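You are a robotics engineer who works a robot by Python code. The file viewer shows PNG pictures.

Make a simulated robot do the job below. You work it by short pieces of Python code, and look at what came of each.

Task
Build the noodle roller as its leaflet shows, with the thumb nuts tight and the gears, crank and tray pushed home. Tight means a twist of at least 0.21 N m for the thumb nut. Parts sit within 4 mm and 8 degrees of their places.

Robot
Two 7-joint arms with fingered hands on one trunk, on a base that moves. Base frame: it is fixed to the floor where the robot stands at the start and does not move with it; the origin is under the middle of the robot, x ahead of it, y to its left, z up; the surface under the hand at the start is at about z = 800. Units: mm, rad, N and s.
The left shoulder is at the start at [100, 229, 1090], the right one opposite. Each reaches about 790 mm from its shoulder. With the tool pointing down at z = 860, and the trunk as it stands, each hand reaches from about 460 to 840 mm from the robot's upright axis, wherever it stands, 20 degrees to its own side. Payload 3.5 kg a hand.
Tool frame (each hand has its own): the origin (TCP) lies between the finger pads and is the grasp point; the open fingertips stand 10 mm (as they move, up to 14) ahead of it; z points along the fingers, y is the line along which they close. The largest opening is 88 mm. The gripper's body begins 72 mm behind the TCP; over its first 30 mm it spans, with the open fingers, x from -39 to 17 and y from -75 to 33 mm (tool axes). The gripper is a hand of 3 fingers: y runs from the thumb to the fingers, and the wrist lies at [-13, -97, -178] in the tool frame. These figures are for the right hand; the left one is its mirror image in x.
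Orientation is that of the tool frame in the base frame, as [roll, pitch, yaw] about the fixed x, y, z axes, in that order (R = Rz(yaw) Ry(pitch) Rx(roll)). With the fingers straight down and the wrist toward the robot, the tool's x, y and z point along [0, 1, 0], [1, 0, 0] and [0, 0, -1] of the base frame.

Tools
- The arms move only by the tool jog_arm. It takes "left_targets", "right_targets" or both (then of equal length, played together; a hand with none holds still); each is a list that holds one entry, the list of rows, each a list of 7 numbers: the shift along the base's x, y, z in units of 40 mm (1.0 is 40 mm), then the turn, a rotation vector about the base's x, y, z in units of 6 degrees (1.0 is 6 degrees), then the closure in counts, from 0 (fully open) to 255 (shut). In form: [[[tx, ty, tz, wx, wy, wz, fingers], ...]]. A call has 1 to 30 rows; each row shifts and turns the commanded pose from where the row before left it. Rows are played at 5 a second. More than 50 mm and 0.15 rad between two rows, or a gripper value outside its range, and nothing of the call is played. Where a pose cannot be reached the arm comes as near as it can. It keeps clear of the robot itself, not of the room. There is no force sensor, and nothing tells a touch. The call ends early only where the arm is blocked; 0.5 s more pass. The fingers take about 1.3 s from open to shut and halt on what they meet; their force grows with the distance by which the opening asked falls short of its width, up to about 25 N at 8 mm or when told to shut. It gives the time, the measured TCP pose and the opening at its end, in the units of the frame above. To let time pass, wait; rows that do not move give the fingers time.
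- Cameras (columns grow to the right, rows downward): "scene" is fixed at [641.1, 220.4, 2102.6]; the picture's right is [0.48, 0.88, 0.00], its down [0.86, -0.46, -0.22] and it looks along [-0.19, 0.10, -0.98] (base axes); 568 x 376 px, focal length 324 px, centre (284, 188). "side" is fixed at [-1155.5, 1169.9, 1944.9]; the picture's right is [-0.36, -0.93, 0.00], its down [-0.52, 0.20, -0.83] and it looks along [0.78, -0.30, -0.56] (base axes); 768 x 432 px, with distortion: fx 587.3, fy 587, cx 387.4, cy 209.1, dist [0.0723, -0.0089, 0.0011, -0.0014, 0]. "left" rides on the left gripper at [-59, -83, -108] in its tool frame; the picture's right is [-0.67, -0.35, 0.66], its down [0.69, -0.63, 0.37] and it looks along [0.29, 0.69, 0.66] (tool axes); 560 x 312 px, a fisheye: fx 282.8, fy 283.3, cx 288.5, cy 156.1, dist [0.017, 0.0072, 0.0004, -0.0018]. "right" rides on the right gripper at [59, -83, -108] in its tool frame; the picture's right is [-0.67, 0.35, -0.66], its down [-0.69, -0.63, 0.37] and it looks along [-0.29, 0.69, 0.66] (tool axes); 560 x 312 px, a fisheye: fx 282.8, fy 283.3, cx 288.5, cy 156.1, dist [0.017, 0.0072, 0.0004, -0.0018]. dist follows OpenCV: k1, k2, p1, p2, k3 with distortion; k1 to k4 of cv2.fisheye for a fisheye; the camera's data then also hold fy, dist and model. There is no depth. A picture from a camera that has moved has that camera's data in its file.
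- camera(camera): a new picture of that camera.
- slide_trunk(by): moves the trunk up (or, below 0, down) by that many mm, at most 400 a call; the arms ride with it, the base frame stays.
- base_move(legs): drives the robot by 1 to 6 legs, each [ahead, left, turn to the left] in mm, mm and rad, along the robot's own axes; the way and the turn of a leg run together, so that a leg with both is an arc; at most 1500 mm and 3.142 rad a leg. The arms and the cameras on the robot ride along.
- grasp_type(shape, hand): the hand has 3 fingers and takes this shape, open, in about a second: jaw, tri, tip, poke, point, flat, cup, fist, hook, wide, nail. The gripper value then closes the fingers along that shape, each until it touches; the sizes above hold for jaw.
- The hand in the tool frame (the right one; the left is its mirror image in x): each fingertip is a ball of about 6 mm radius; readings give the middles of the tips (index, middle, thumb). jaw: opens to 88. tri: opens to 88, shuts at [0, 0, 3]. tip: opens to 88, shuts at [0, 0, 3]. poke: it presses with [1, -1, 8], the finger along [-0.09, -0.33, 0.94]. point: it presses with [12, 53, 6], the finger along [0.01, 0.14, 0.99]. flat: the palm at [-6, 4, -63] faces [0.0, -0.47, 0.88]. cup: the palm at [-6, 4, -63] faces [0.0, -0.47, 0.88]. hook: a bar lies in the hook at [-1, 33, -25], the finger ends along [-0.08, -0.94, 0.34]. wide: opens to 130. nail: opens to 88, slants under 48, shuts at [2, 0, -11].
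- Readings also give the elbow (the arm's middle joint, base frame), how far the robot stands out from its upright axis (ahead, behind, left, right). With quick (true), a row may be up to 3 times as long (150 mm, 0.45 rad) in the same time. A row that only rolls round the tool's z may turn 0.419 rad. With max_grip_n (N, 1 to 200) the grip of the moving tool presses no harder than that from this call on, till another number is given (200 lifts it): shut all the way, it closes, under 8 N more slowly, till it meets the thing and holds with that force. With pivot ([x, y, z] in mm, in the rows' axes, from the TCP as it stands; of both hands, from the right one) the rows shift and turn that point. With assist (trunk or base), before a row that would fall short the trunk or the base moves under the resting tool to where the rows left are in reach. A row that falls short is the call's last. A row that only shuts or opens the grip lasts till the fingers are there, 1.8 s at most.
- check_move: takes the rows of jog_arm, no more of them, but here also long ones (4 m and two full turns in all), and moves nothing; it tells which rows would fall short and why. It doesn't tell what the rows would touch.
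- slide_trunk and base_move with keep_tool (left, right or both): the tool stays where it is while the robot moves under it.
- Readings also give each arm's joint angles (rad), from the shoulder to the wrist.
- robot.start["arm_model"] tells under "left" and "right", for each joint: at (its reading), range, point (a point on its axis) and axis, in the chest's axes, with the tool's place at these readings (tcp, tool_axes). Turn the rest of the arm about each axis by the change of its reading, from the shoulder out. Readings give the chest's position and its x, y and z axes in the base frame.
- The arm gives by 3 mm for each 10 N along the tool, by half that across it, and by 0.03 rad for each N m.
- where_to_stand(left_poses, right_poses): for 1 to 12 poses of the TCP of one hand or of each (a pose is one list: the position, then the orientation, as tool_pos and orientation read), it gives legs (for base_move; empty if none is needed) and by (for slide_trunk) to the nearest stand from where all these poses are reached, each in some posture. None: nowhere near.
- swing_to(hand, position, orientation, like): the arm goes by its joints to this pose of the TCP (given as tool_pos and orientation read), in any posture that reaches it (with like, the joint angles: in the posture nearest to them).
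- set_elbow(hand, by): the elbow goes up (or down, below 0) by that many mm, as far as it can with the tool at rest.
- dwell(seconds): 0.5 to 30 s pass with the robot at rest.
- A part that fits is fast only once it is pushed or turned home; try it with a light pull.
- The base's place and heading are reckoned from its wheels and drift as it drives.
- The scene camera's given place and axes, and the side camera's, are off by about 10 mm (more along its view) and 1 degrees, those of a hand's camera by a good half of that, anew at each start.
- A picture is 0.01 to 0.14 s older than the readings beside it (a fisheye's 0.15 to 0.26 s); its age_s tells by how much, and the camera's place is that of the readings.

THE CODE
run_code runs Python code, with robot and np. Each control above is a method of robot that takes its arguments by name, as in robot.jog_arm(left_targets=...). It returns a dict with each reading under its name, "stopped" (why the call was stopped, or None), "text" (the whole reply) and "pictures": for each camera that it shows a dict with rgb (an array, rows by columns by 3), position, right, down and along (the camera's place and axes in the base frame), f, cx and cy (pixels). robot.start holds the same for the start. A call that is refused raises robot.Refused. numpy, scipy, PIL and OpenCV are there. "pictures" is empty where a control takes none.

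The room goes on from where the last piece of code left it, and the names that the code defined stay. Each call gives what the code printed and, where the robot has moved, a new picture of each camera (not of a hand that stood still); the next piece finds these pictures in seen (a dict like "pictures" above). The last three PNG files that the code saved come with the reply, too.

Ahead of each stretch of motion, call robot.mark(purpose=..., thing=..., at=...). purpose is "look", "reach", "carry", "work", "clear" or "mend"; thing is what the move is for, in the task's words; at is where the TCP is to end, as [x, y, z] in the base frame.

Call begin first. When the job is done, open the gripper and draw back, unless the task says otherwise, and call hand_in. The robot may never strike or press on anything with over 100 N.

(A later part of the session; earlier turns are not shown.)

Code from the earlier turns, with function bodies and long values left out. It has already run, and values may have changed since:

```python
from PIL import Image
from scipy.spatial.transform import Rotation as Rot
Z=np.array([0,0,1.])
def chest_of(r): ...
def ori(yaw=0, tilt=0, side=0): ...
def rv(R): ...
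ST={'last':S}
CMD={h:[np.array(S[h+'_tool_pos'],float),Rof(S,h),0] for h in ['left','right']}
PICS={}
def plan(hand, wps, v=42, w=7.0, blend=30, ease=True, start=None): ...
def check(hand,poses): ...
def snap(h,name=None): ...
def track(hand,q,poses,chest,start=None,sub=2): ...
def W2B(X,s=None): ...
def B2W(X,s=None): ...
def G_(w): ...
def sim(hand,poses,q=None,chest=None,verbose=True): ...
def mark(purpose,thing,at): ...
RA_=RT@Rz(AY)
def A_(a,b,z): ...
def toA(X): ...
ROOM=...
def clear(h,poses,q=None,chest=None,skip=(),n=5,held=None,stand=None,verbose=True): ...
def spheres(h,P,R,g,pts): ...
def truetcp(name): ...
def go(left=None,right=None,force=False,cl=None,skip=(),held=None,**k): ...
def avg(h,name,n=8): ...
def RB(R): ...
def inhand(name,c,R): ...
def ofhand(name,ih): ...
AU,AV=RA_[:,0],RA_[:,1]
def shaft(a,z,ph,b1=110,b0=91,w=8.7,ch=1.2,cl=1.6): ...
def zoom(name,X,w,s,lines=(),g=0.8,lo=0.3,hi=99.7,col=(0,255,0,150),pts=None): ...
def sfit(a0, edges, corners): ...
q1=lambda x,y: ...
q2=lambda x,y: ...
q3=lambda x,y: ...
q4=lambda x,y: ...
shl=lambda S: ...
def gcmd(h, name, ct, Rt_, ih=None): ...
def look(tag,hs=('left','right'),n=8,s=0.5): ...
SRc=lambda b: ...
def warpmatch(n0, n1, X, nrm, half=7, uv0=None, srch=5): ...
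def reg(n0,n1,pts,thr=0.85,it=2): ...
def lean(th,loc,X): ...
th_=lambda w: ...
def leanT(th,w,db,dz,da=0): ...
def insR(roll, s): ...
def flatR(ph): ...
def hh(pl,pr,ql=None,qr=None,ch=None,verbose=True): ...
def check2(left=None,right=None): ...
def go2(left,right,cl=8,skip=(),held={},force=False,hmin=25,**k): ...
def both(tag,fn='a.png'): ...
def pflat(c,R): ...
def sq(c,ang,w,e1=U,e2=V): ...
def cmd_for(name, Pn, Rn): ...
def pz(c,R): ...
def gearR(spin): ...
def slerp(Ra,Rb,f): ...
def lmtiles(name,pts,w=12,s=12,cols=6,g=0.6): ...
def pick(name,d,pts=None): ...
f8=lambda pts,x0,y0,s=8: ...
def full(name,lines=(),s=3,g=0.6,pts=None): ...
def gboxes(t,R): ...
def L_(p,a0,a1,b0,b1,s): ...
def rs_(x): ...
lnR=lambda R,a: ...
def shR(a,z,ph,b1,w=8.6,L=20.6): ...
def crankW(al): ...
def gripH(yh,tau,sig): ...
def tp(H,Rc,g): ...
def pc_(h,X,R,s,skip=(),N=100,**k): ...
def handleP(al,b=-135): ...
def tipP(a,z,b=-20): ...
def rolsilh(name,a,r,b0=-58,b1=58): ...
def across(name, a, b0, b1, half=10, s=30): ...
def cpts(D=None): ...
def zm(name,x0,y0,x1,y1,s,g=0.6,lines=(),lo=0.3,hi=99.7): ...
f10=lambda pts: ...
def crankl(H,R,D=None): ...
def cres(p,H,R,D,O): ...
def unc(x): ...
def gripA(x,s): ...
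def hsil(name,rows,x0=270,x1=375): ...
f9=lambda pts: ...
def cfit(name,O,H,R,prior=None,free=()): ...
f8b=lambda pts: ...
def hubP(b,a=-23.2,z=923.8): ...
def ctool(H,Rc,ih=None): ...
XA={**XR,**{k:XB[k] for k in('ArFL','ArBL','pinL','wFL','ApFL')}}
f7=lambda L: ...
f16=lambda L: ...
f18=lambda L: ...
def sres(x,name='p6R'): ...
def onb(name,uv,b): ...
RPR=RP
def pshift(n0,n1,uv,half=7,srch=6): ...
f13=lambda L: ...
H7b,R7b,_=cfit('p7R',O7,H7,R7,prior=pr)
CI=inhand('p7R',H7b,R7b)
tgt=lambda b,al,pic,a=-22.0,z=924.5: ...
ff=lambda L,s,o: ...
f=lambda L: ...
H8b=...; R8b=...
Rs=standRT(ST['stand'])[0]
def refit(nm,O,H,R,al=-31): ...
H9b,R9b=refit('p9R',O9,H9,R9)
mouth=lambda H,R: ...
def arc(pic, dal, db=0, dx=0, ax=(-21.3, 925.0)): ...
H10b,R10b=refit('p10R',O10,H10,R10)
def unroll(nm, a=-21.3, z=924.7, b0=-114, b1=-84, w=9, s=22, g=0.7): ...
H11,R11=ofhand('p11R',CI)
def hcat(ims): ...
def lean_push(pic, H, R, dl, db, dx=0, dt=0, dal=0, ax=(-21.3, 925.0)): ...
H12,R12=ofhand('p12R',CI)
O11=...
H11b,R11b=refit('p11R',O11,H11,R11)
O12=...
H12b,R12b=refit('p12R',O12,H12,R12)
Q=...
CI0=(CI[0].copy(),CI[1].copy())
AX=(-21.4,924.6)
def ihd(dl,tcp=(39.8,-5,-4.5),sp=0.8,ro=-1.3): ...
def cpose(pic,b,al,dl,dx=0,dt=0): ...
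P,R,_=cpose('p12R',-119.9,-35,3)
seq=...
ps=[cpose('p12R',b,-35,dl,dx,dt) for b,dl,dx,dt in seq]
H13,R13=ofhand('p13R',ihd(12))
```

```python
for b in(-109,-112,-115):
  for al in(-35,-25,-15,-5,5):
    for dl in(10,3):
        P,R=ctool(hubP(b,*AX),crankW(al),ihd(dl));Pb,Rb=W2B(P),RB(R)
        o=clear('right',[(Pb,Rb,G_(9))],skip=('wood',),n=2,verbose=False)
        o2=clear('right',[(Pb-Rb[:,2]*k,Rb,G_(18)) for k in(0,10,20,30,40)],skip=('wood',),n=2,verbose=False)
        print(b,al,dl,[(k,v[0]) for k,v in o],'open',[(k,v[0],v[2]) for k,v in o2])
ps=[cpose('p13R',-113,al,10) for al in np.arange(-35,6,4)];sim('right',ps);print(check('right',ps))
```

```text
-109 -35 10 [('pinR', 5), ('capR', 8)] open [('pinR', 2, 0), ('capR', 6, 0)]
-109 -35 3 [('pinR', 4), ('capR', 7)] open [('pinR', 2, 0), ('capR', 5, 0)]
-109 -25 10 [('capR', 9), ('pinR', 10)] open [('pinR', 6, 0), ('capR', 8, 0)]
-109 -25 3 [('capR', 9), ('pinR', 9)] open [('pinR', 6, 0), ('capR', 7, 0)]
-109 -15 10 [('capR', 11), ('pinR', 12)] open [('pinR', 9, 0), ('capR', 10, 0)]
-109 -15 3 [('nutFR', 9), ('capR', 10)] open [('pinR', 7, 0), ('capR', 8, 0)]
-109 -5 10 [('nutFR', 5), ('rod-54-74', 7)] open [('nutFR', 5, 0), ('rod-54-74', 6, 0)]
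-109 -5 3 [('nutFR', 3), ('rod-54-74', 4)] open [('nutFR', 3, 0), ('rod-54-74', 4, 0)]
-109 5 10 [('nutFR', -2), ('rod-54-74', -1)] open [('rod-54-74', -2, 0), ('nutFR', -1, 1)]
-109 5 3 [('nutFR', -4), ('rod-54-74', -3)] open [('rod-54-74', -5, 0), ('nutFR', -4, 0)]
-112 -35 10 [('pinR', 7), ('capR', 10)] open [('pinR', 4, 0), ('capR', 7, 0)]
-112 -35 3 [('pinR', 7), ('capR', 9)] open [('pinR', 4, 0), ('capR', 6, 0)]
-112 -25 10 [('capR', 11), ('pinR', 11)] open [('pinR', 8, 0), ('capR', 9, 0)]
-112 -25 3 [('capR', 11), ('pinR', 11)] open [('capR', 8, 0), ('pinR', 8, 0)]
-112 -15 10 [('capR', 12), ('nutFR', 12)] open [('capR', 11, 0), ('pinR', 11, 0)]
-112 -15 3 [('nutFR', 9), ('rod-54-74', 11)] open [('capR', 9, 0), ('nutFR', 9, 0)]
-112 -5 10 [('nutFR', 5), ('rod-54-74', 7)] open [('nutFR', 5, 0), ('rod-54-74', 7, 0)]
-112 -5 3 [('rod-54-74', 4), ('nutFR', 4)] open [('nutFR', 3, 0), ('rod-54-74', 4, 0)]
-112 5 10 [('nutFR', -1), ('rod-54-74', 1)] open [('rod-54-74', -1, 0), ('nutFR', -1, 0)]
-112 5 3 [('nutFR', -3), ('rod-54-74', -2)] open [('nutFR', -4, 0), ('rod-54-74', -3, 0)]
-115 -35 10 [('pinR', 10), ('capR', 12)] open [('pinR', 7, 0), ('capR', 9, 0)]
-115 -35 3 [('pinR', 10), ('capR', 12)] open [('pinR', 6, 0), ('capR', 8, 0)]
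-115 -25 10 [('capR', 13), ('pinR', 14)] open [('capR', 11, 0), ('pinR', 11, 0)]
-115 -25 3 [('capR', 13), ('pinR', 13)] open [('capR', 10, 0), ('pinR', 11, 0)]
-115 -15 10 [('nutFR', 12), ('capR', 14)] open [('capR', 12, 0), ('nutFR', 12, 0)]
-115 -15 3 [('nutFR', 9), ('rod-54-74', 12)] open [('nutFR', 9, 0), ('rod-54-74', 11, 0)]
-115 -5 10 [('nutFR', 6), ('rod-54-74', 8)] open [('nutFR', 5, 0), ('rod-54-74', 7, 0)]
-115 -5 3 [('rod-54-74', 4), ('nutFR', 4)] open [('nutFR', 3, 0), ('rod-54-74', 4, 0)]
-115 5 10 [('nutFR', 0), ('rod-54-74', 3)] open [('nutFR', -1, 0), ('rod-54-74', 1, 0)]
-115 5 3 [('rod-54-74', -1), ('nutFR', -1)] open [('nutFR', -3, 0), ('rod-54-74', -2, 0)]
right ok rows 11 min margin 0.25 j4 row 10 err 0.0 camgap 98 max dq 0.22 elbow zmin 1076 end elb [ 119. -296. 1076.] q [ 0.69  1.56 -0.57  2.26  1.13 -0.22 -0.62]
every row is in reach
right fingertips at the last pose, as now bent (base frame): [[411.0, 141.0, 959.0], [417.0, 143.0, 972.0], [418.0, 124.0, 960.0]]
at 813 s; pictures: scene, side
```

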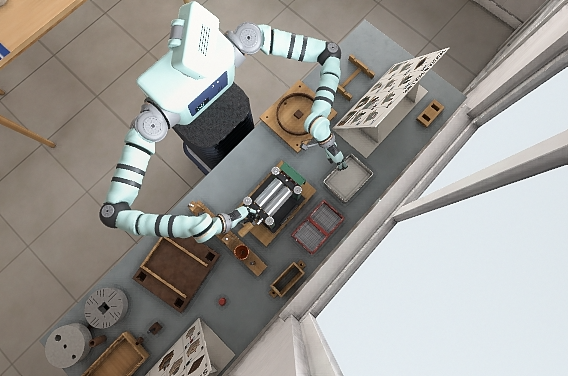

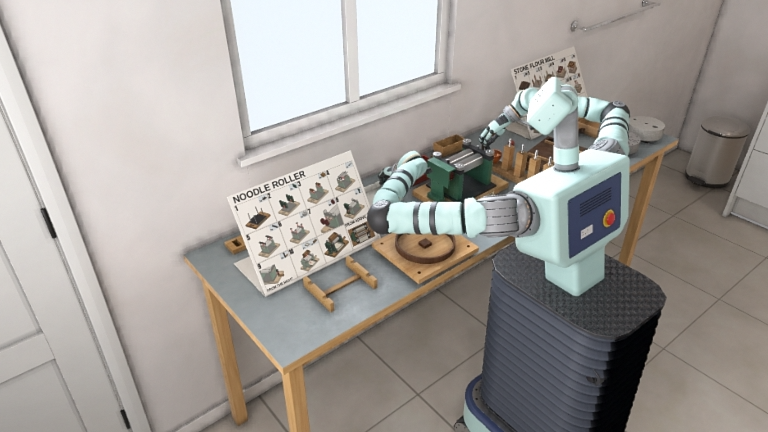

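```python
seq=[(-120,0.3,0),(-119,0.9,0.2),(-118,0.3,0.2),(-117,-0.5,0),(-116,0.2,-0.2),(-115,0.8,-0.2),(-114,0.3,0),(-113,-0.3,0)]
ps=[cpose('p13R',b,-35,12,dx,dt) for b,dx,dt in seq]
go(right=ps,cl=5);look('p14',('right',));reg('p13R','p14R',RPR)
H14,R14=ofhand('p14R',ihd(12));print(toA(H14).round(1),toA(H14-R14[:,1]*18).round(1),np.degrees(rv(RA_.T@R14@crankW(-35).T@RA_)).round(1))
zm('p14R',175,140,255,230,14,lines=crankl(H14,R14)).save('b.png')
zm('p14R',170,100,370,312,7).save('a.png')
```

```text
right ok rows 8 min margin 0.56 j5 row 0 err 0.0 camgap 99 max dq 0.03 elbow zmin 1088 end elb [ 198. -262. 1088.] q [ 1.22  1.39 -0.84  1.84  2.27 -0.99 -0.74]
  clear: [('pinR', (7, 'fing', 7)), ('capR', (9, 'fing', 7)), ('frameR', (20, 'fing', 7)), ('nutBR', (26, 'fing', 7))]
t 815.0 stopped None base [-142.6, 193.5, 0.274] chest [-102.7, 203.5, 1081.7]
right T [461.6  -7.8 960.8] err [-2.4 -3.   2.4] rot err [ 0.17 -0.07 -0.1 ] w 7.6 elb [ 152. -279. 1092.] q [ 1.21  1.42 -0.83  1.86  2.29 -0.98 -0.74]
right settled [492.6  19.3 959.6] err [-2.1 -2.2  1.2] [ 0.3  -0.12 -0.05]
locate p14R [-0.2  0.1  0.9] [ 0.12 -0.02  0.09] [-0.2 -0.1 -0.2  0.1  0.2 -0.   0.3  0.1 -0.2 -0.3  0.2  0.5  0.   0.  -0.2 -0.3 -0.  -0.3 -0.   0.   0.8  0.7 -0.3 -0.1 -0.1 -0.1]
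['pBR', 'pFR', 'ApFL', 'fbF', 'fbB', 'fbLi', 'cap', 'bk1', 'nut', 'nut2', 'pin', 'pinL', 'ro']
[ -21.2 -112.3  925. ] [-21.1 -94.3 925. ] [ 0.1 -0.2 -0.1]
at 815 s; pictures: scene, right, side, b.png, a.png
```

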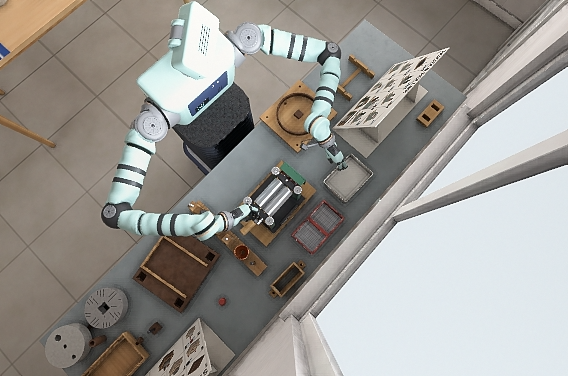

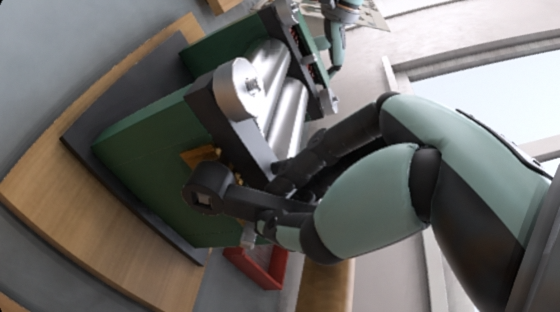

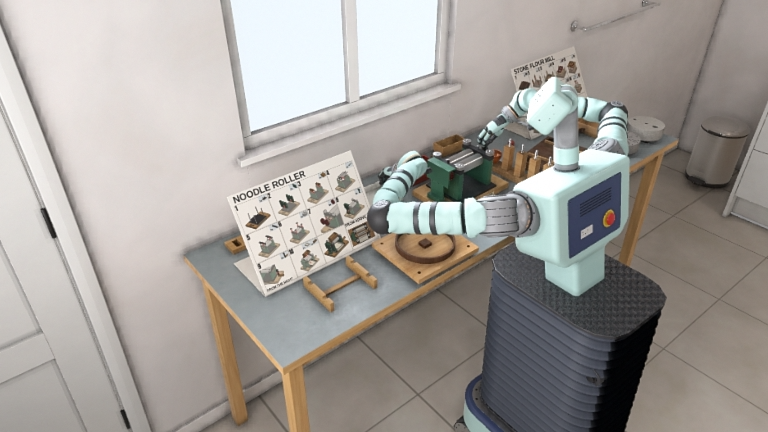

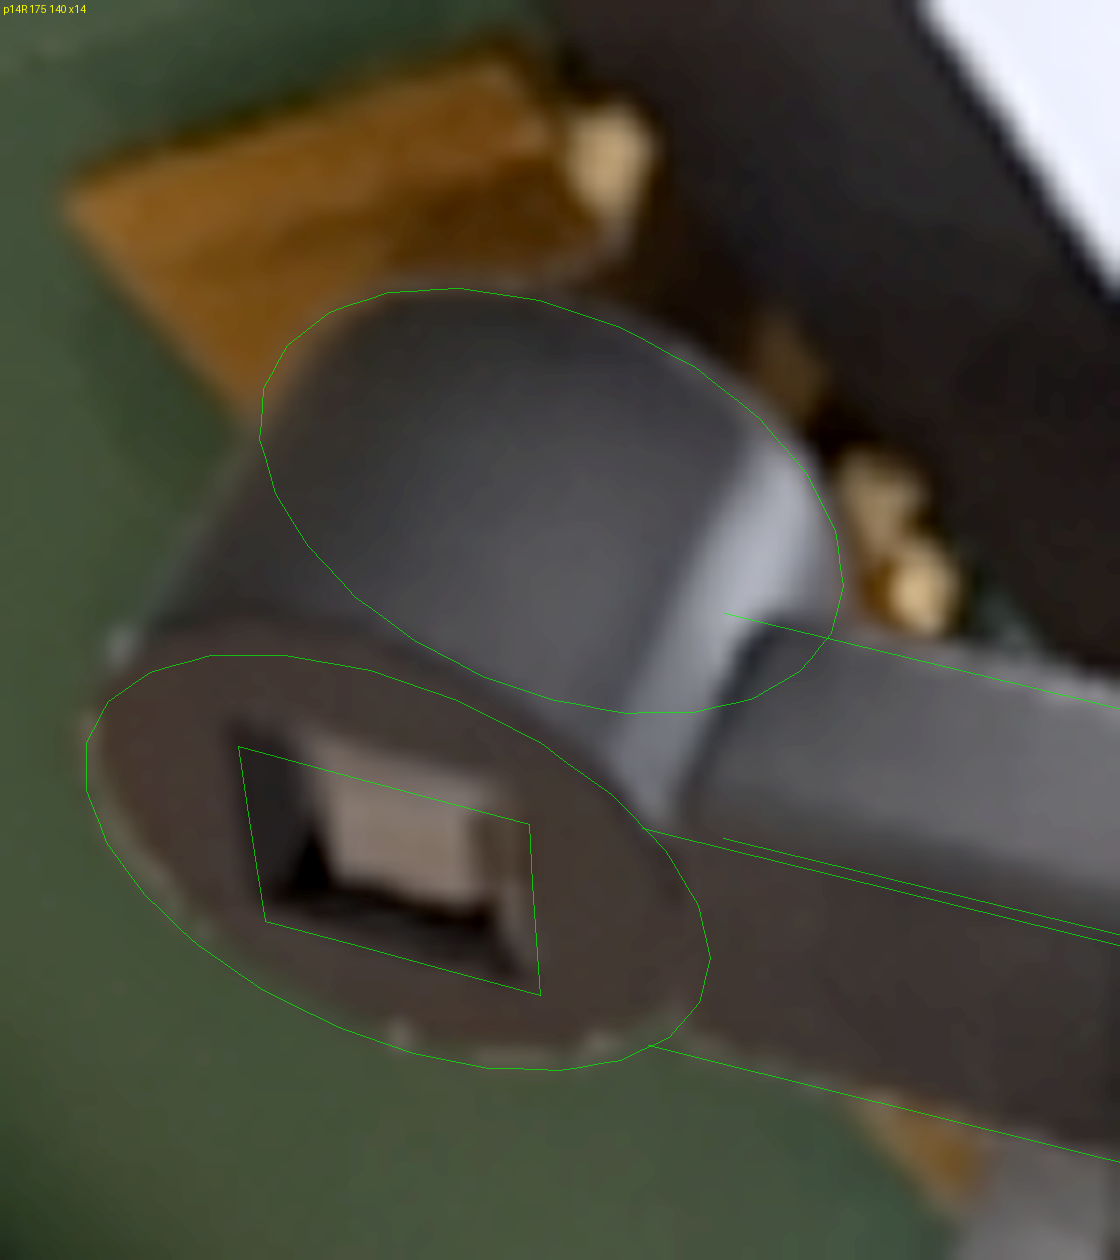

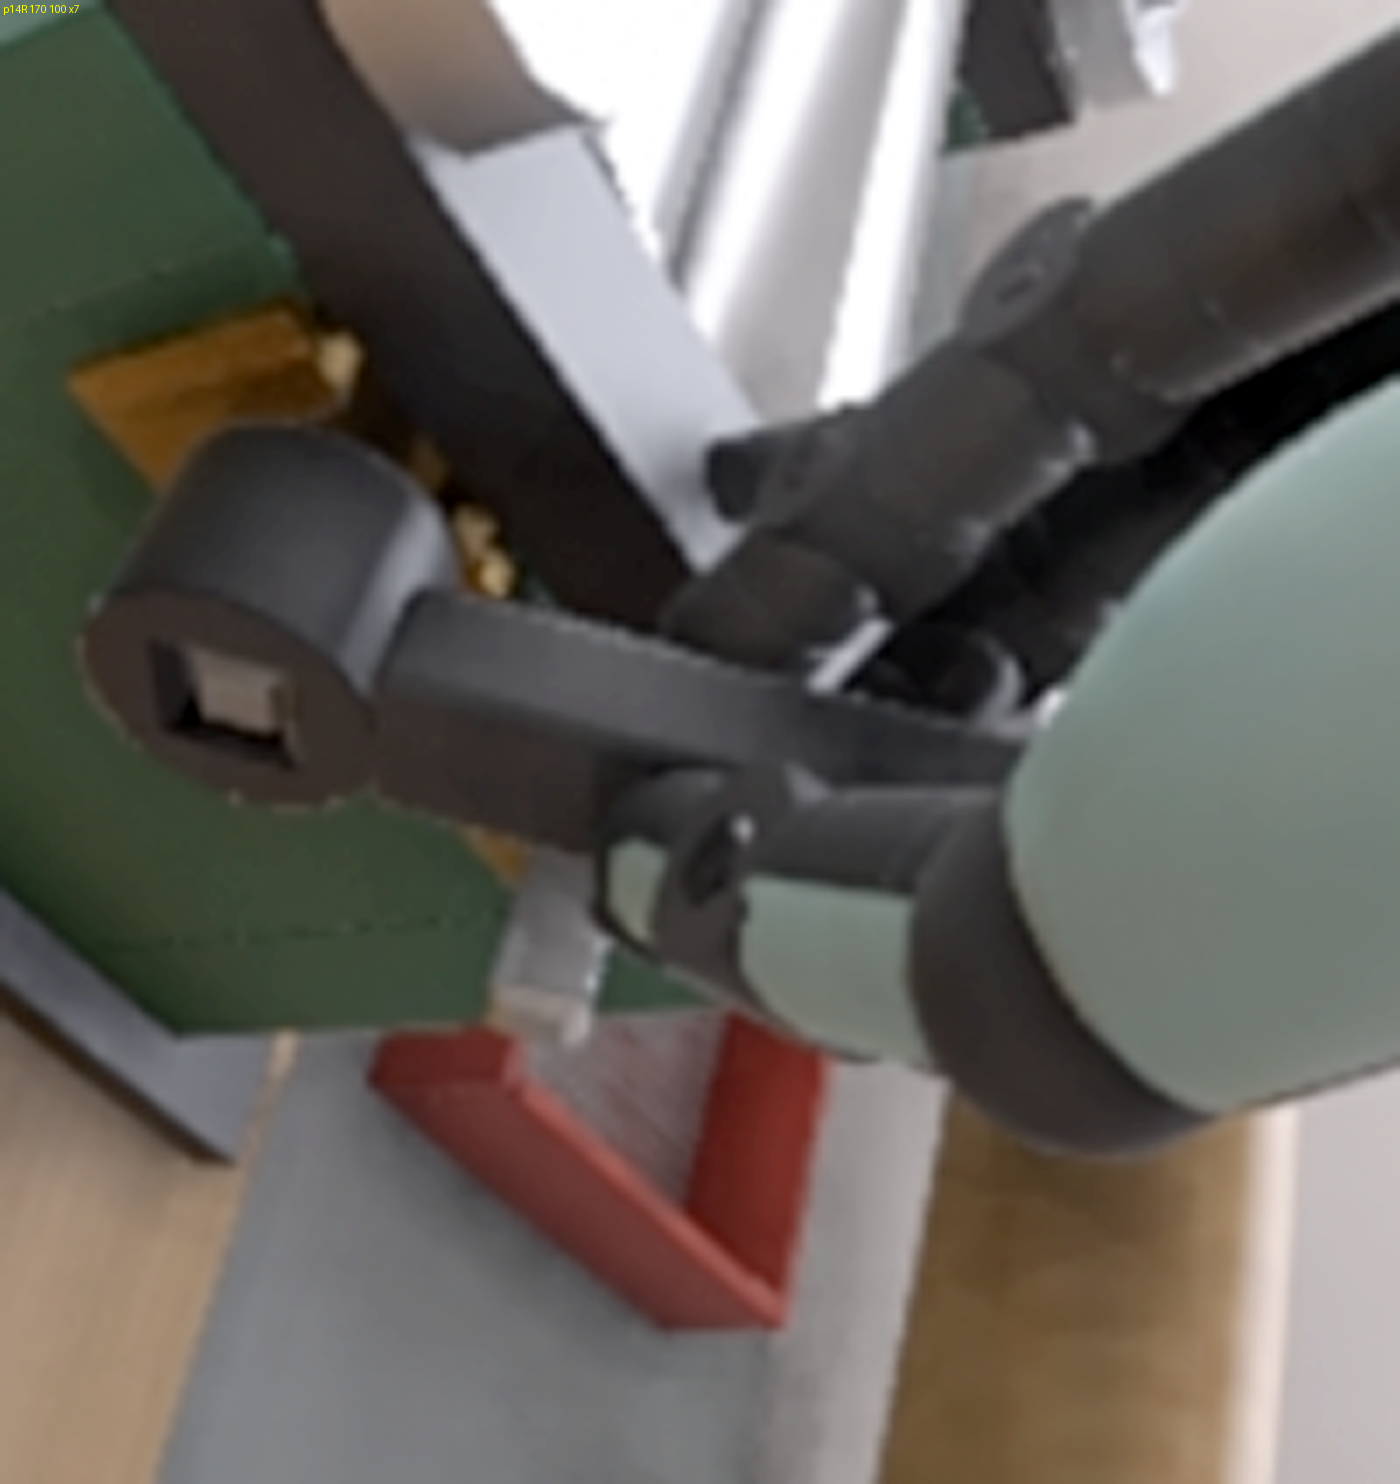

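```python
seq=[(-112.8,-33,0),(-112.6,-29.5,0.3),(-112.3,-25.5,0),(-112,-21.5,-0.3),(-111.7,-17.5,0),(-111.4,-14,0.3),(-111,-11,0),(-110.5,-10,-0.5),(-110,-10.7,0.1),(-109.4,-11,0.6),(-108.9,-11,0)]
ps=[cpose('p14R',b,al,12,dx) for b,al,dx in seq]
go(right=ps,cl=5);look('p15',('right',));reg('p14R','p15R',RPR)
H15,R15=ofhand('p15R',ihd(12));print(toA(H15).round(1),toA(H15-R15[:,1]*18).round(1),np.degrees(rv(RA_.T@R15@crankW(-11).T@RA_)).round(1))
zm('p15R',175,140,255,230,14,lines=crankl(H15,R15)).save('b.png')
full('p15R').save('a.png')
```

```text
right ok rows 11 min margin 0.37 j4 row 7 err 0.0 camgap 99 max dq 0.09 elbow zmin 1088 end elb [ 147. -286. 1092.] q [ 0.98  1.55 -0.74  2.14  1.83 -0.46 -0.89]
  clear: [('pinR', (8, 'fing', 0)), ('nutFR', (8, 'fing', 7)), ('capR', (9, 'fing', 10)), ('rod-54-74', (10, 'fing', 7))]
t 817.8 stopped None base [-142.6, 193.5, 0.274] chest [-102.9, 203.4, 1081.7]
right T [445.1  -4.7 964.3] err [-2.9 -3.8  1.7] rot err [0.12 0.12 0.06] w 7.6 elb [  98. -304. 1097.] q [ 0.95  1.57 -0.71  2.15  1.86 -0.46 -0.91]
right settled [474.6  21.  965.8] err [-4.  -3.8  3.1] [0.04 0.01 0.04]
locate p15R [ 0.6  1.7 -2.2] [-0.08  0.3   0.27] [ 5.1  5.1 -0.2 -0.2  1.3  1.3 -1.  -1.2 -0.5 -0.7  0.7 -0.2 -0.2 -0.3 -0.2  0.2 -0.3  0.5]
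['wBR', 'pBR', 'pFR', 'fbF', 'fbB', 'fbLi', 'cap', 'bk1', 'ro']
[ -21.9 -109.4  924.3] [-21.9 -91.4 924.2] [-0.2 -0.2 -0.2]
at 818 s; pictures: scene, right, side, b.png, a.png
```

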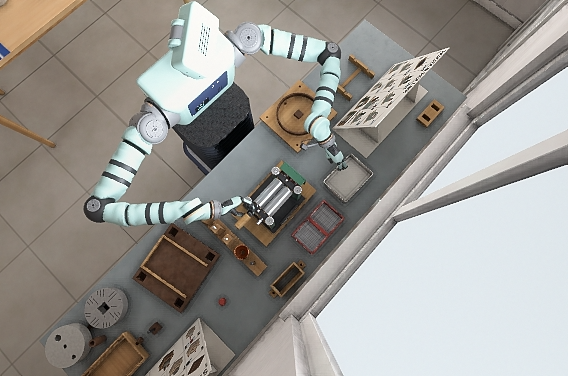

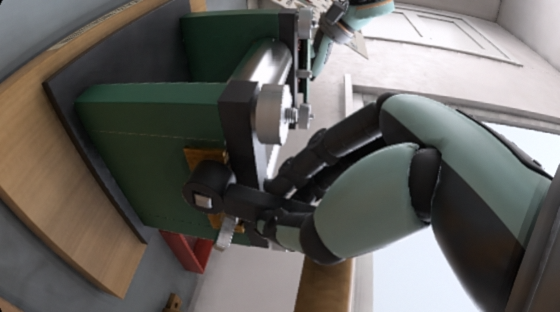

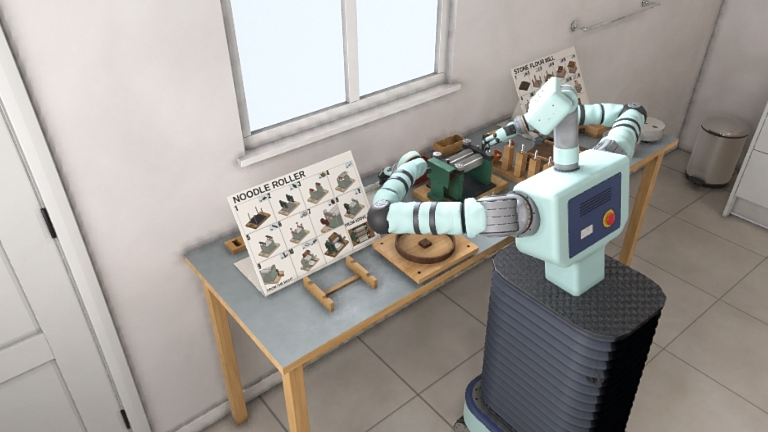

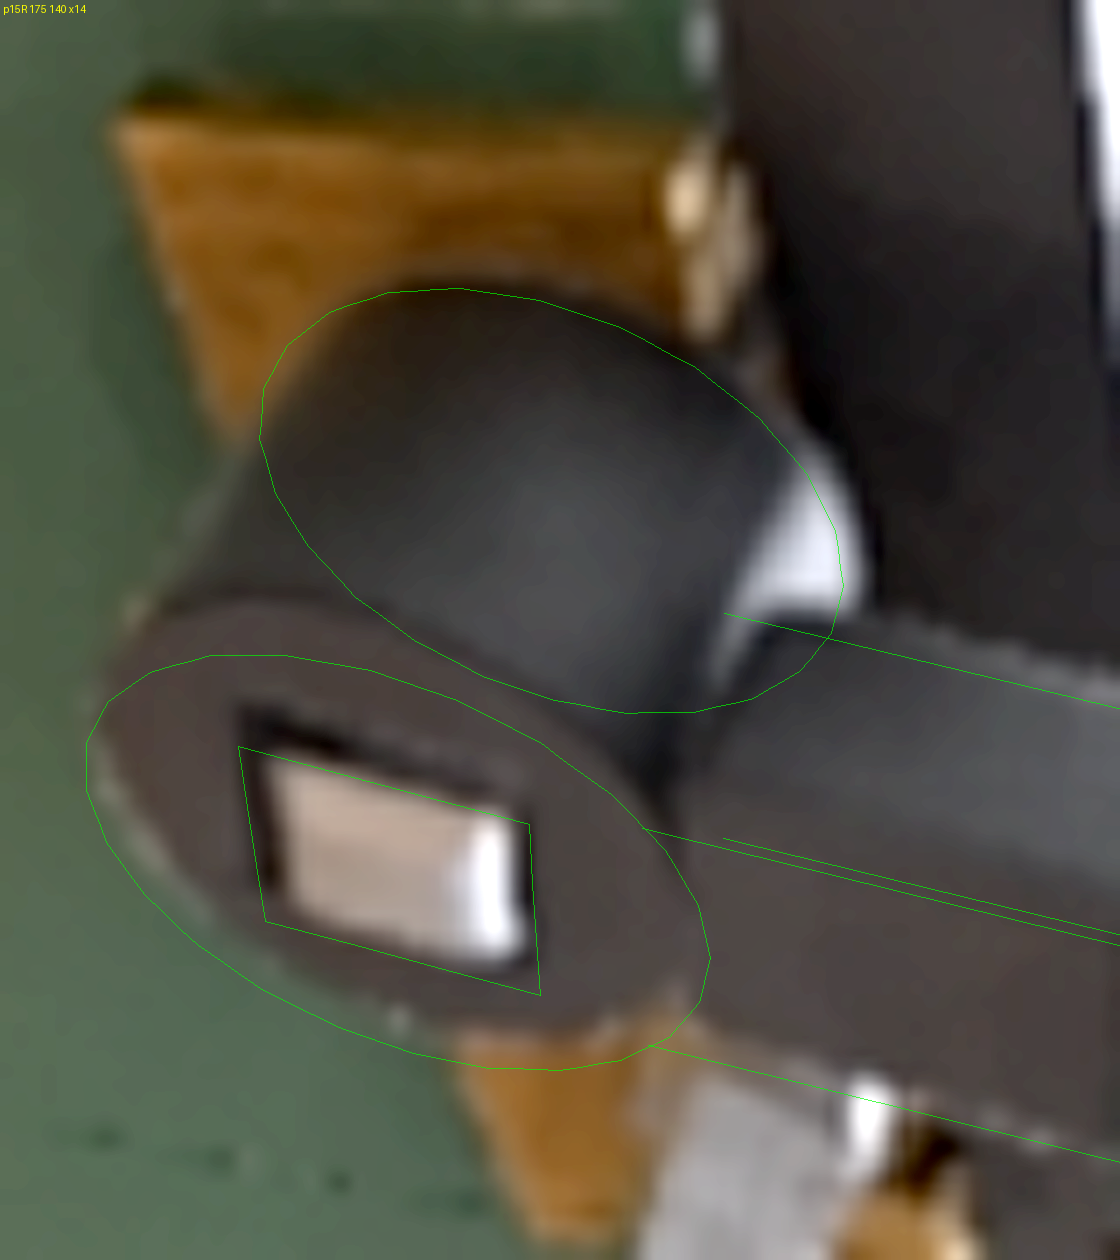

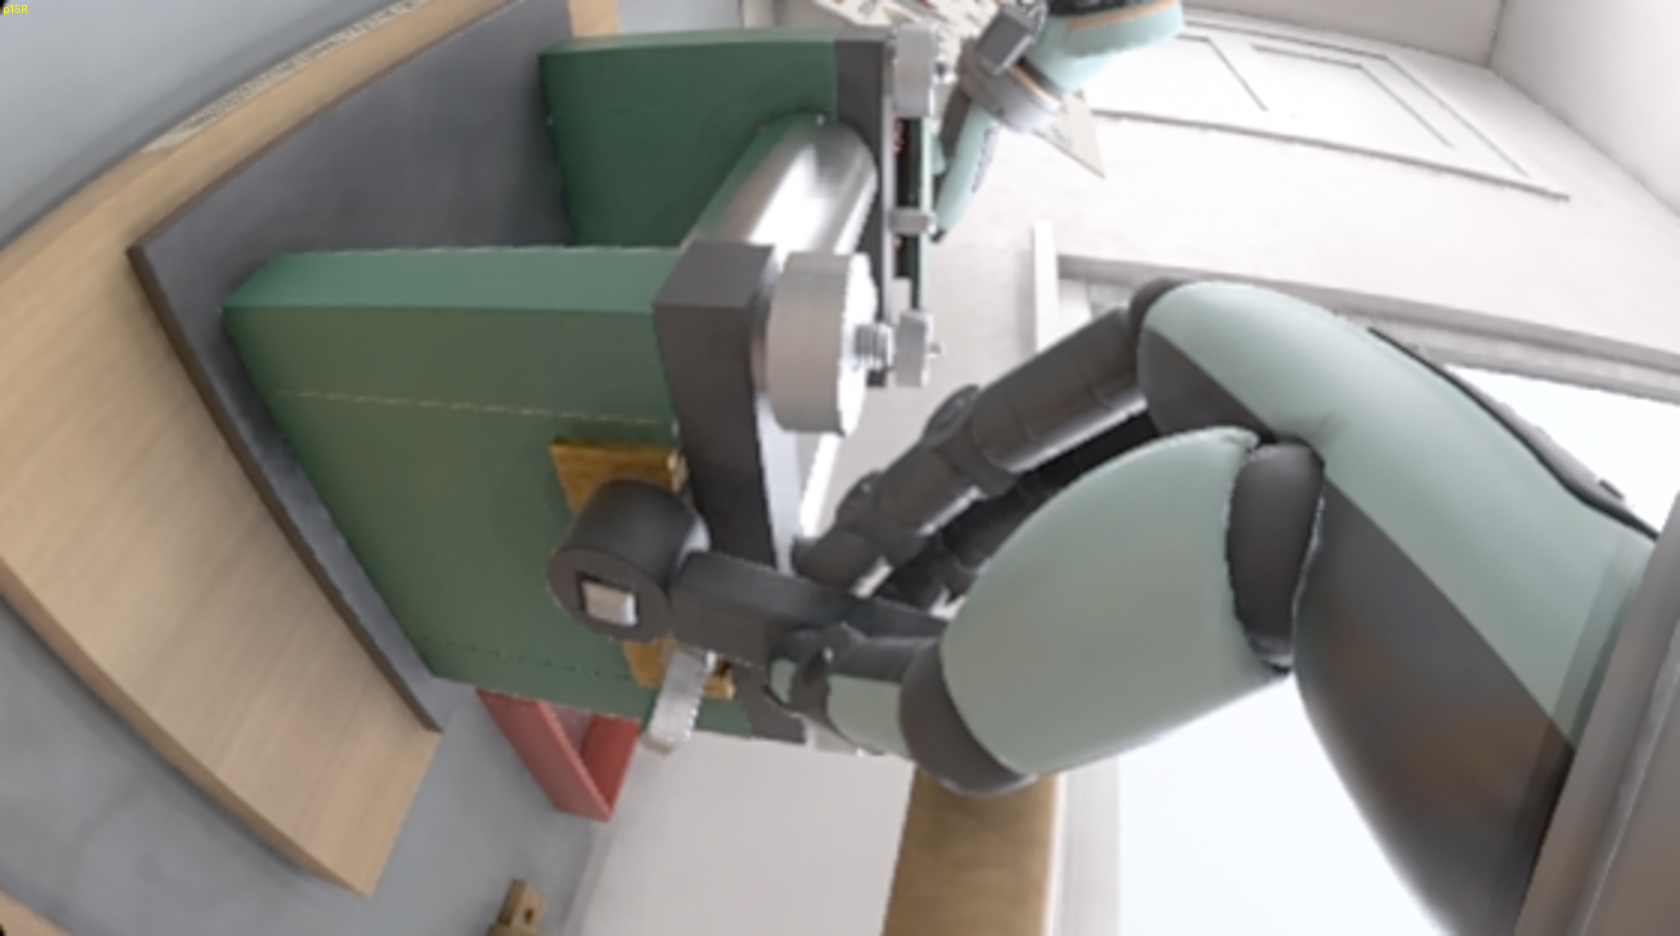

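```python
print(list(ROOM))
def handleP(al,b=-140): return A_(AX[0]-69.1*np.sin(np.radians(al)),b,AX[1]+69.1*np.cos(np.radians(al)))
def ckclear(ps,al,b=-108,h='right'):
    H,R=hubP(b,*AX),crankW(al);tr=track(h,ST['last'][h+'_joint angles'],ps,chest_of(ST['last']));o=[]
    for (P,Rr,g_),(q,pts,e) in zip(ps,tr):
        nm,X,r=spheres(h,P,Rr,g_,pts);Y=(B2W(X)-H)@R
        cyl=lambda x,y0,y1,rr:np.hypot(np.maximum(np.hypot(Y[:,0]-x,Y[:,2])-rr,0),np.maximum(np.maximum(y0-Y[:,1],Y[:,1]-y1),0))
        arm=np.linalg.norm(np.maximum(np.abs(Y-[38,-5,0])-[38,5,7],0),axis=1)
        o.append([int(round((d-r).min())) for d in(cyl(0,-18,2,12.2),arm,cyl(69.1,0,56,12))])
    return np.array(o)
Pt,Rt=truetcp('p15R');up=-Rt[:,2];up-=AV*(up@AV);up/=np.linalg.norm(up);print(toA(Pt).round(1),RA_.T@up)
W=lambda P,R,w:(*cmd_for('p15R',P,R),G_(w))
Rh=ori(0.7,0,10)
wps=[W(Pt+up*22,Rt,20),W(Pt+up*55+Z*18-AV*8,slerp(Rt,Rh,0.15),30),W(handleP(-11,-142)+Z*62-AU*15,slerp(Rt,Rh,0.75),46),W(handleP(-11,-142)+Z*28,Rh,46)]
st=[CMD['right'][0],CMD['right'][1],G_(20)]
psR=[tuple(st)]+plan('right',wps,v=22,w=8,blend=20,start=st)
sim('right',psR);clear('right',psR,skip=('wood',));print(ckclear(psR,-11).T);print(check('right',psR))
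q=sim('right',psR,verbose=False)[1]
psT=[W(handleP(al,-142+2*(al+11)/191),ori(0.7,25*(al+11)/191,10+4*(al+11)/191),22) for al in np.linspace(-11,180,17)]
sim('right',psT,q=q);clear('right',psT,q=q)
```

```text
['leaflet', 'wall', 'sill', 'table', 'mill', 'rack', 'posts', 'rackpin', 'tray', 'sieve', 'hopper', 'millbase', 'leaf2', 'wood', 'frameL', 'rod-54-74', 'rod-5474', 'rod54-74', 'rod5474', 'frameR', 'postpins', 'bowl', 'leaf2foot', 'redcap', 'ring', 'cradle', 'cradleR', 'cradleL', 'rollF', 'rollF2', 'rollR', 'rollR2', 'capL', 'pinL', 'capR', 'pinR', 'nutBR', 'nutFR', 'gusR', 'gusL', 'leaffoot', 'gstand', 'nutBL', 'nutFL', 'door', 'gearR', 'tips', 'guardf', 'guards', 'guard', 'guardl']
[ -18.9 -104.2  964.2] [-0.71506187  0.          0.69906118]
right ok rows 16 min margin 0.22 j4 row 4 err 0.0 camgap 100 max dq 0.24 elbow zmin 1090 end elb [ 195. -259. 1138.] q [ 1.48  1.47 -0.91  1.99  1.81 -1.42  1.39]
  clear: [('pinR', (7, 'fing', 0)), ('capR', (8, 'fing', 0)), ('nutFR', (10, 'fing', 0)), ('rod-54-74', (12, 'fing', 0)), ('frameR', (22, 'fing', 0))]
[[ 16  24  41  62  77  83  87  91  95 100 104 108 103  94  83  79]
 [  3   3  10  20  30  32  32  33  35  40  45  50  47  40  35  34]
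 [ 10  11  12  22  30  30  30  31  32  36  40  43  39  31  21  17]]
every row is in reach
right fingertips at the last pose, as now bent (base frame): [[451.0, 114.0, 1018.0], [456.0, 102.0, 1015.0], [434.0, 105.0, 1019.0]]
right NOT OK rows 17 min margin 0.00 j4 row 9 err 0.0 camgap 100 max dq 0.13 elbow zmin 1042 end elb [ 154. -282. 1042.] q [ 0.85  1.42 -0.97  2.27  0.38 -1.02  2.04]
  clear: [('postpins', (-13, 'fore', 16)), ('posts', (-7, 'wrist', 16)), ('wood', (5, 'thumb', 16)), ('table', (38, 'thumb', 16)), ('nutFR', (39, 'fing', 6))]
at 818 s; pictures: scene, side
```

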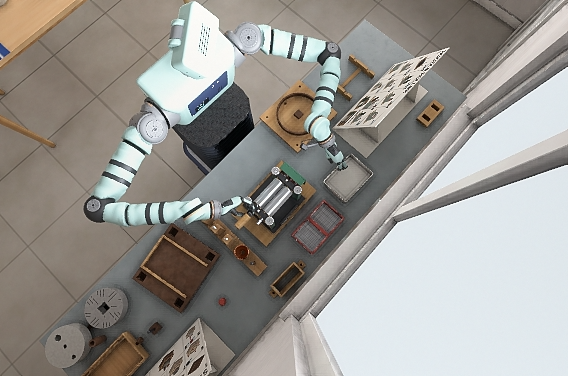

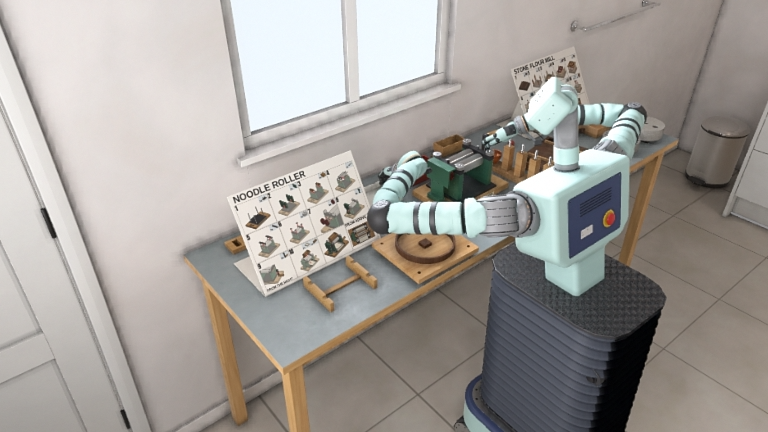

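```python
for t0,t1,s0,s1 in((0,0,8,8),(0,0,10,10),(0,5,8,8),(0,-5,8,8),(0,-10,8,8),(0,0,4,4),(0,10,4,4)):
    psT=[W(handleP(al,-142+2*(al+11)/191),ori(0.7,t0+(t1-t0)*(al+11)/191,s0+(s1-s0)*(al+11)/191),22) for al in np.linspace(-11,180,17)]
    print(t0,t1,s0,s1,end=' ');sim('right',psT,q=q);clear('right',psT,q=q,n=4)
    print('   crank',np.array([ckclear([p_],al)[0] for p_,al in zip(psT[::2],np.linspace(-11,180,9))]).T[:2].tolist())
```

```text
0 0 8 8 right ok rows 17 min margin 0.14 j4 row 9 err 0.1 camgap 100 max dq 0.09 elbow zmin 1072 end elb [ 193. -265. 1072.] q [ 1.16  1.39 -1.04  2.09  1.25 -1.15  1.5 ]
  clear: [('wood', (11, 'fing', 16)), ('postpins', (14, 'wrist', 16)), ('posts', (20, 'palm', 16)), ('nutFR', (27, 'cam', 16))]
   crank [[53, 51, 44, 39, 33, 24, 21, 20, 23], [23, 22, 20, 19, 19, 19, 19, 21, 21]]
0 0 10 10 right ok rows 17 min margin 0.14 j4 row 9 err 0.1 camgap 100 max dq 0.08 elbow zmin 1072 end elb [ 189. -267. 1072.] q [ 1.14  1.4  -1.03  2.08  1.26 -1.1   1.48]
  clear: [('wood', (10, 'fing', 16)), ('postpins', (10, 'wrist', 16)), ('posts', (16, 'palm', 16)), ('nutFR', (28, 'cam', 16))]
   crank [[53, 51, 44, 39, 34, 24, 22, 22, 26], [23, 22, 20, 19, 19, 19, 20, 21, 21]]
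0 5 8 8 right ok rows 17 min margin 0.10 j4 row 9 err 0.1 camgap 100 max dq 0.09 elbow zmin 1069 end elb [ 186. -269. 1069.] q [ 1.11  1.4  -1.03  2.14  1.09 -1.12  1.59]
  clear: [('wood', (10, 'thumb', 16)), ('postpins', (12, 'wrist', 16)), ('posts', (18, 'palm', 16)), ('nutFR', (34, 'cam', 16))]
   crank [[53, 51, 44, 39, 35, 25, 21, 20, 23], [23, 22, 20, 19, 19, 19, 19, 21, 21]]
0 -5 8 8 right ok rows 17 min margin 0.17 j4 row 8 err 0.1 camgap 100 max dq 0.09 elbow zmin 1073 end elb [ 202. -260. 1073.] q [ 1.2   1.37 -1.05  2.03  1.41 -1.2   1.42]
  clear: [('wood', (9, 'fing', 16)), ('postpins', (17, 'wrist', 16)), ('posts', (22, 'palm', 16)), ('nutFR', (22, 'cam', 16))]
   crank [[53, 50, 43, 38, 32, 22, 20, 19, 23], [23, 22, 20, 19, 19, 19, 19, 21, 21]]
0 -10 8 8 right ok rows 17 min margin 0.20 j4 row 8 err 0.1 camgap 100 max dq 0.09 elbow zmin 1074 end elb [ 211. -254. 1074.] q [ 1.23  1.34 -1.06  1.96  1.55 -1.25  1.35]
  clear: [('wood', (8, 'fing', 16)), ('postpins', (19, 'palm', 16)), ('nutFR', (19, 'cam', 16)), ('posts', (23, 'palm', 16))]
   crank [[53, 50, 43, 38, 31, 22, 19, 19, 21], [23, 22, 20, 19, 19, 19, 19, 21, 20]]
0 0 4 4 right ok rows 17 min margin 0.13 j4 row 9 err 0.1 camgap 100 max dq 0.10 elbow zmin 1072 end elb [ 202. -260. 1072.] q [ 1.19  1.36 -1.07  2.1   1.25 -1.24  1.54]
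  clear: [('wood', (11, 'fing', 16)), ('postpins', (23, 'wrist', 16)), ('nutFR', (26, 'cam', 16)), ('posts', (27, 'palm', 16))]
   crank [[53, 50, 43, 38, 33, 22, 17, 15, 17], [23, 22, 20, 19, 19, 18, 18, 17, 21]]
0 10 4 4 right NOT OK rows 17 min margin 0.06 j4 row 9 err 0.1 camgap 100 max dq 0.10 elbow zmin 1064 end elb [ 187. -268. 1064.] q [ 1.1   1.39 -1.06  2.2   0.94 -1.2   1.7 ]
  clear: [('wood', (9, 'thumb', 16)), ('postpins', (18, 'wrist', 16)), ('posts', (22, 'palm', 16)), ('nutFR', (33, 'palm', 16))]
   crank [[53, 51, 44, 39, 35, 24, 19, 15, 17], [23, 22, 21, 19, 19, 19, 18, 17, 21]]
at 818 s; pictures: none, as the robot has not moved
```

```python
Rh=ori(0.7,-4,4)
wps=[W(Pt+up*22,Rt,20),W(Pt+up*55+Z*18-AV*8,slerp(Rt,Rh,0.15),30),W(handleP(-11,-142)+Z*62-AU*15,slerp(Rt,Rh,0.75),46),W(handleP(-11,-142)+Z*28,Rh,46)]
psR=[tuple(st)]+plan('right',wps,v=22,w=8,blend=20,start=st)
print(ckclear(psR,-11).min(0))
mark('clear','crank',wps[1][0]);go(right=psR[:6],cl=5,skip=('wood',))
im=robot.camera(camera='right')['pictures']['right']['rgb'];Image.fromarray(im).resize((1680,936),Image.BICUBIC).save('a.png')
```

```text
[16  3 10]
right ok rows 6 min margin 0.21 j4 row 4 err 0.0 camgap 100 max dq 0.26 elbow zmin 1090 end elb [ 119. -288. 1146.] q [ 1.14  1.73 -0.7   2.3   1.61 -0.66  0.02]
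  clear: [('pinR', (7, 'fing', 0)), ('capR', (8, 'fing', 0)), ('nutFR', (10, 'fing', 0)), ('rod-54-74', (12, 'fing', 0))]
t 820.7 stopped None base [-142.6, 193.5, 0.274] chest [-103.2, 203.7, 1081.7]
right T [ 411.6  -15.7 1024.4] err [-2.5 -2.6 -0.2] rot err [ 0.02 -0.04 -0.01] w 31.0 elb [  68. -302. 1152.] q [ 1.12  1.76 -0.68  2.31  1.63 -0.65  0.01]
at 821 s; pictures: scene, right, side, a.png
```

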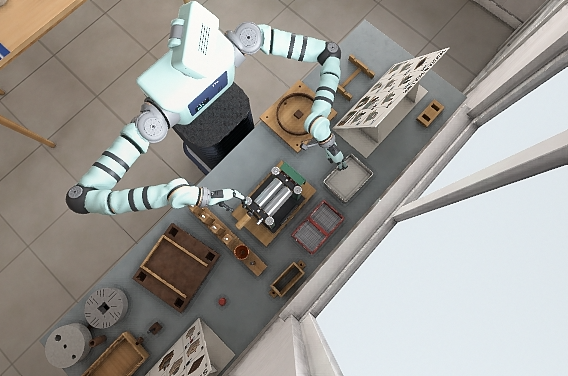

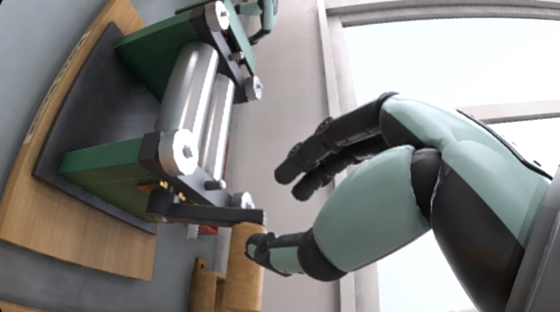

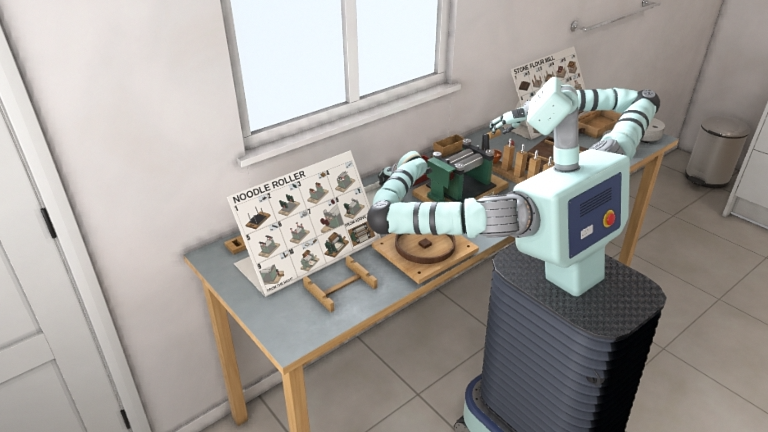

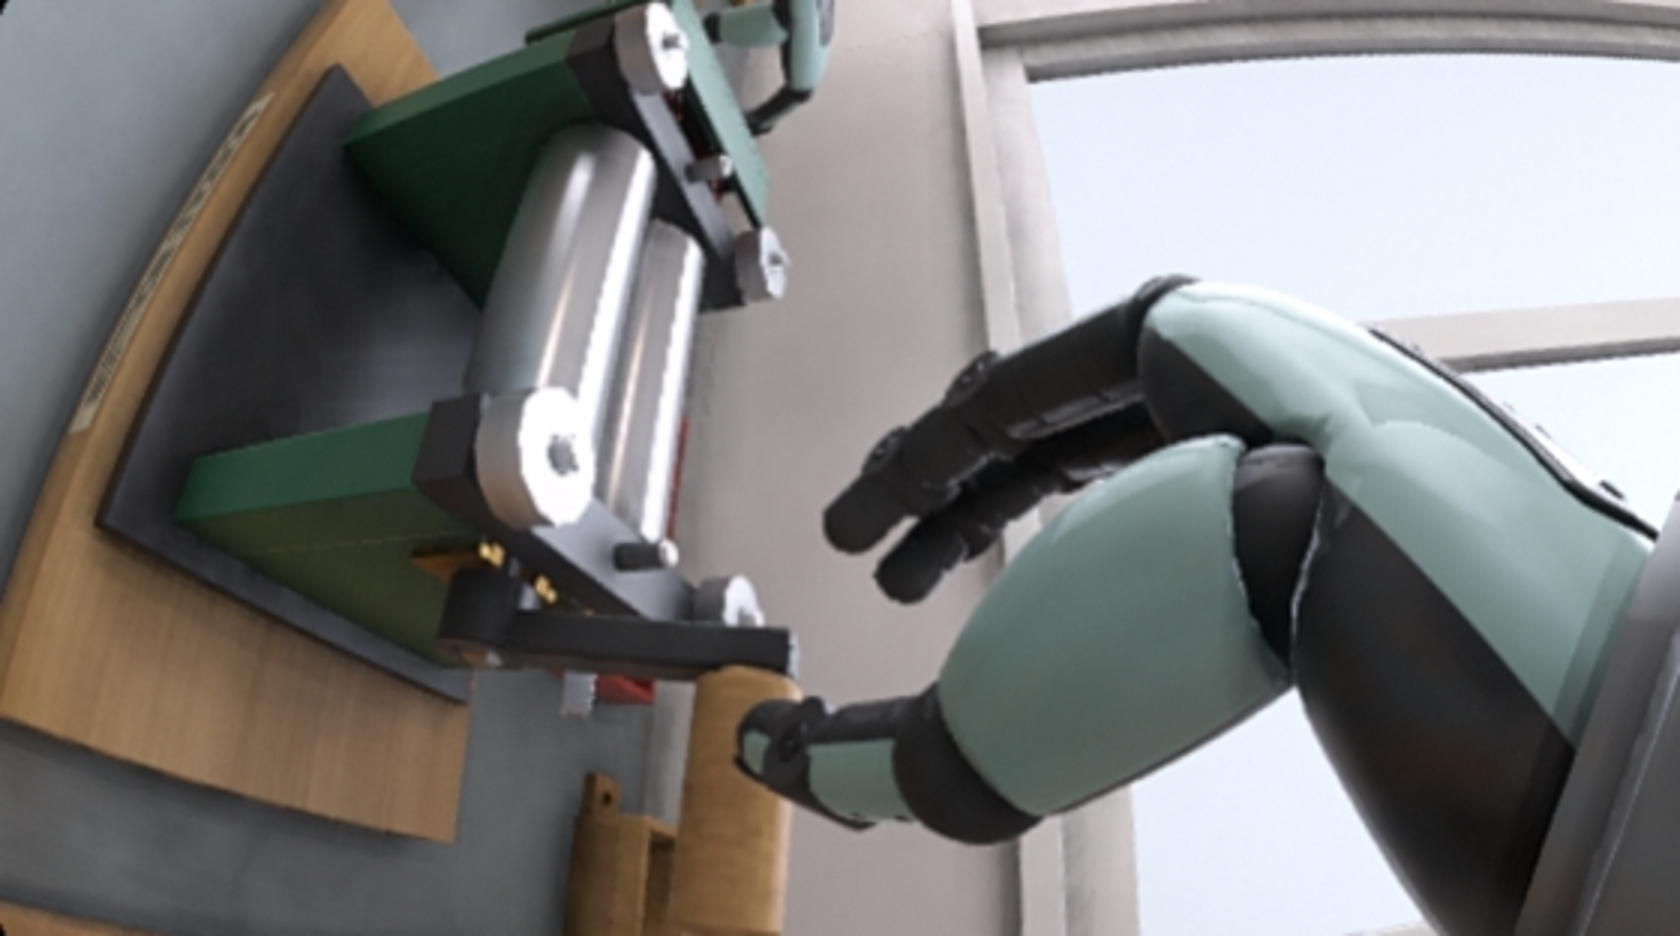

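```python
def still(tag,hs=('right',),n=8):
    for h in hs:
        nm=tag+h[0].upper();snap(h,nm);avg(h,nm,n);PICS[nm]['cmd']=(CMD[h][0].copy(),CMD[h][1].copy())
still('p16')
full('p16R',crankl(hubP(-108,*AX),crankW(-11)),pts=XA).save('b.png')
mark('reach','crank',W(handleP(-11,-142),Rh,46)[0]);go(right=psR[6:],cl=5,skip=('wood',));look('p17',('right',))
full('p17R',crankl(hubP(-108,*AX),crankW(-11)),pts=XA).save('a.png')
```

```text
right ok rows 10 min margin 0.24 j4 row 0 err 0.0 camgap 100 max dq 0.21 elbow zmin 1141 end elb [ 213. -246. 1142.] q [ 1.57  1.41 -0.97  1.94  1.88 -1.6   1.41]
  clear: [('rod-54-74', (62, 'fing', 0)), ('nutFR', (64, 'fing', 0)), ('nutBR', (66, 'fing', 9)), ('rod54-74', (72, 'fing', 9))]
t 823.1 stopped None base [-142.6, 193.5, 0.274] chest [-102.9, 203.9, 1081.7]
right T [ 456.   -41.6 1019.4] err [-1.9 -2.7  0.6] rot err [ 0.07  0.38 -0.26] w 45.2 elb [ 167. -266. 1146.] q [ 1.56  1.42 -0.95  1.96  1.9  -1.61  1.42]
right settled [ 486.7  -16.7 1019.7] err [-3.1 -3.9  0.9] [-0.08  0.18 -0.  ]
at 824 s; pictures: scene, right, side, b.png, a.png
```

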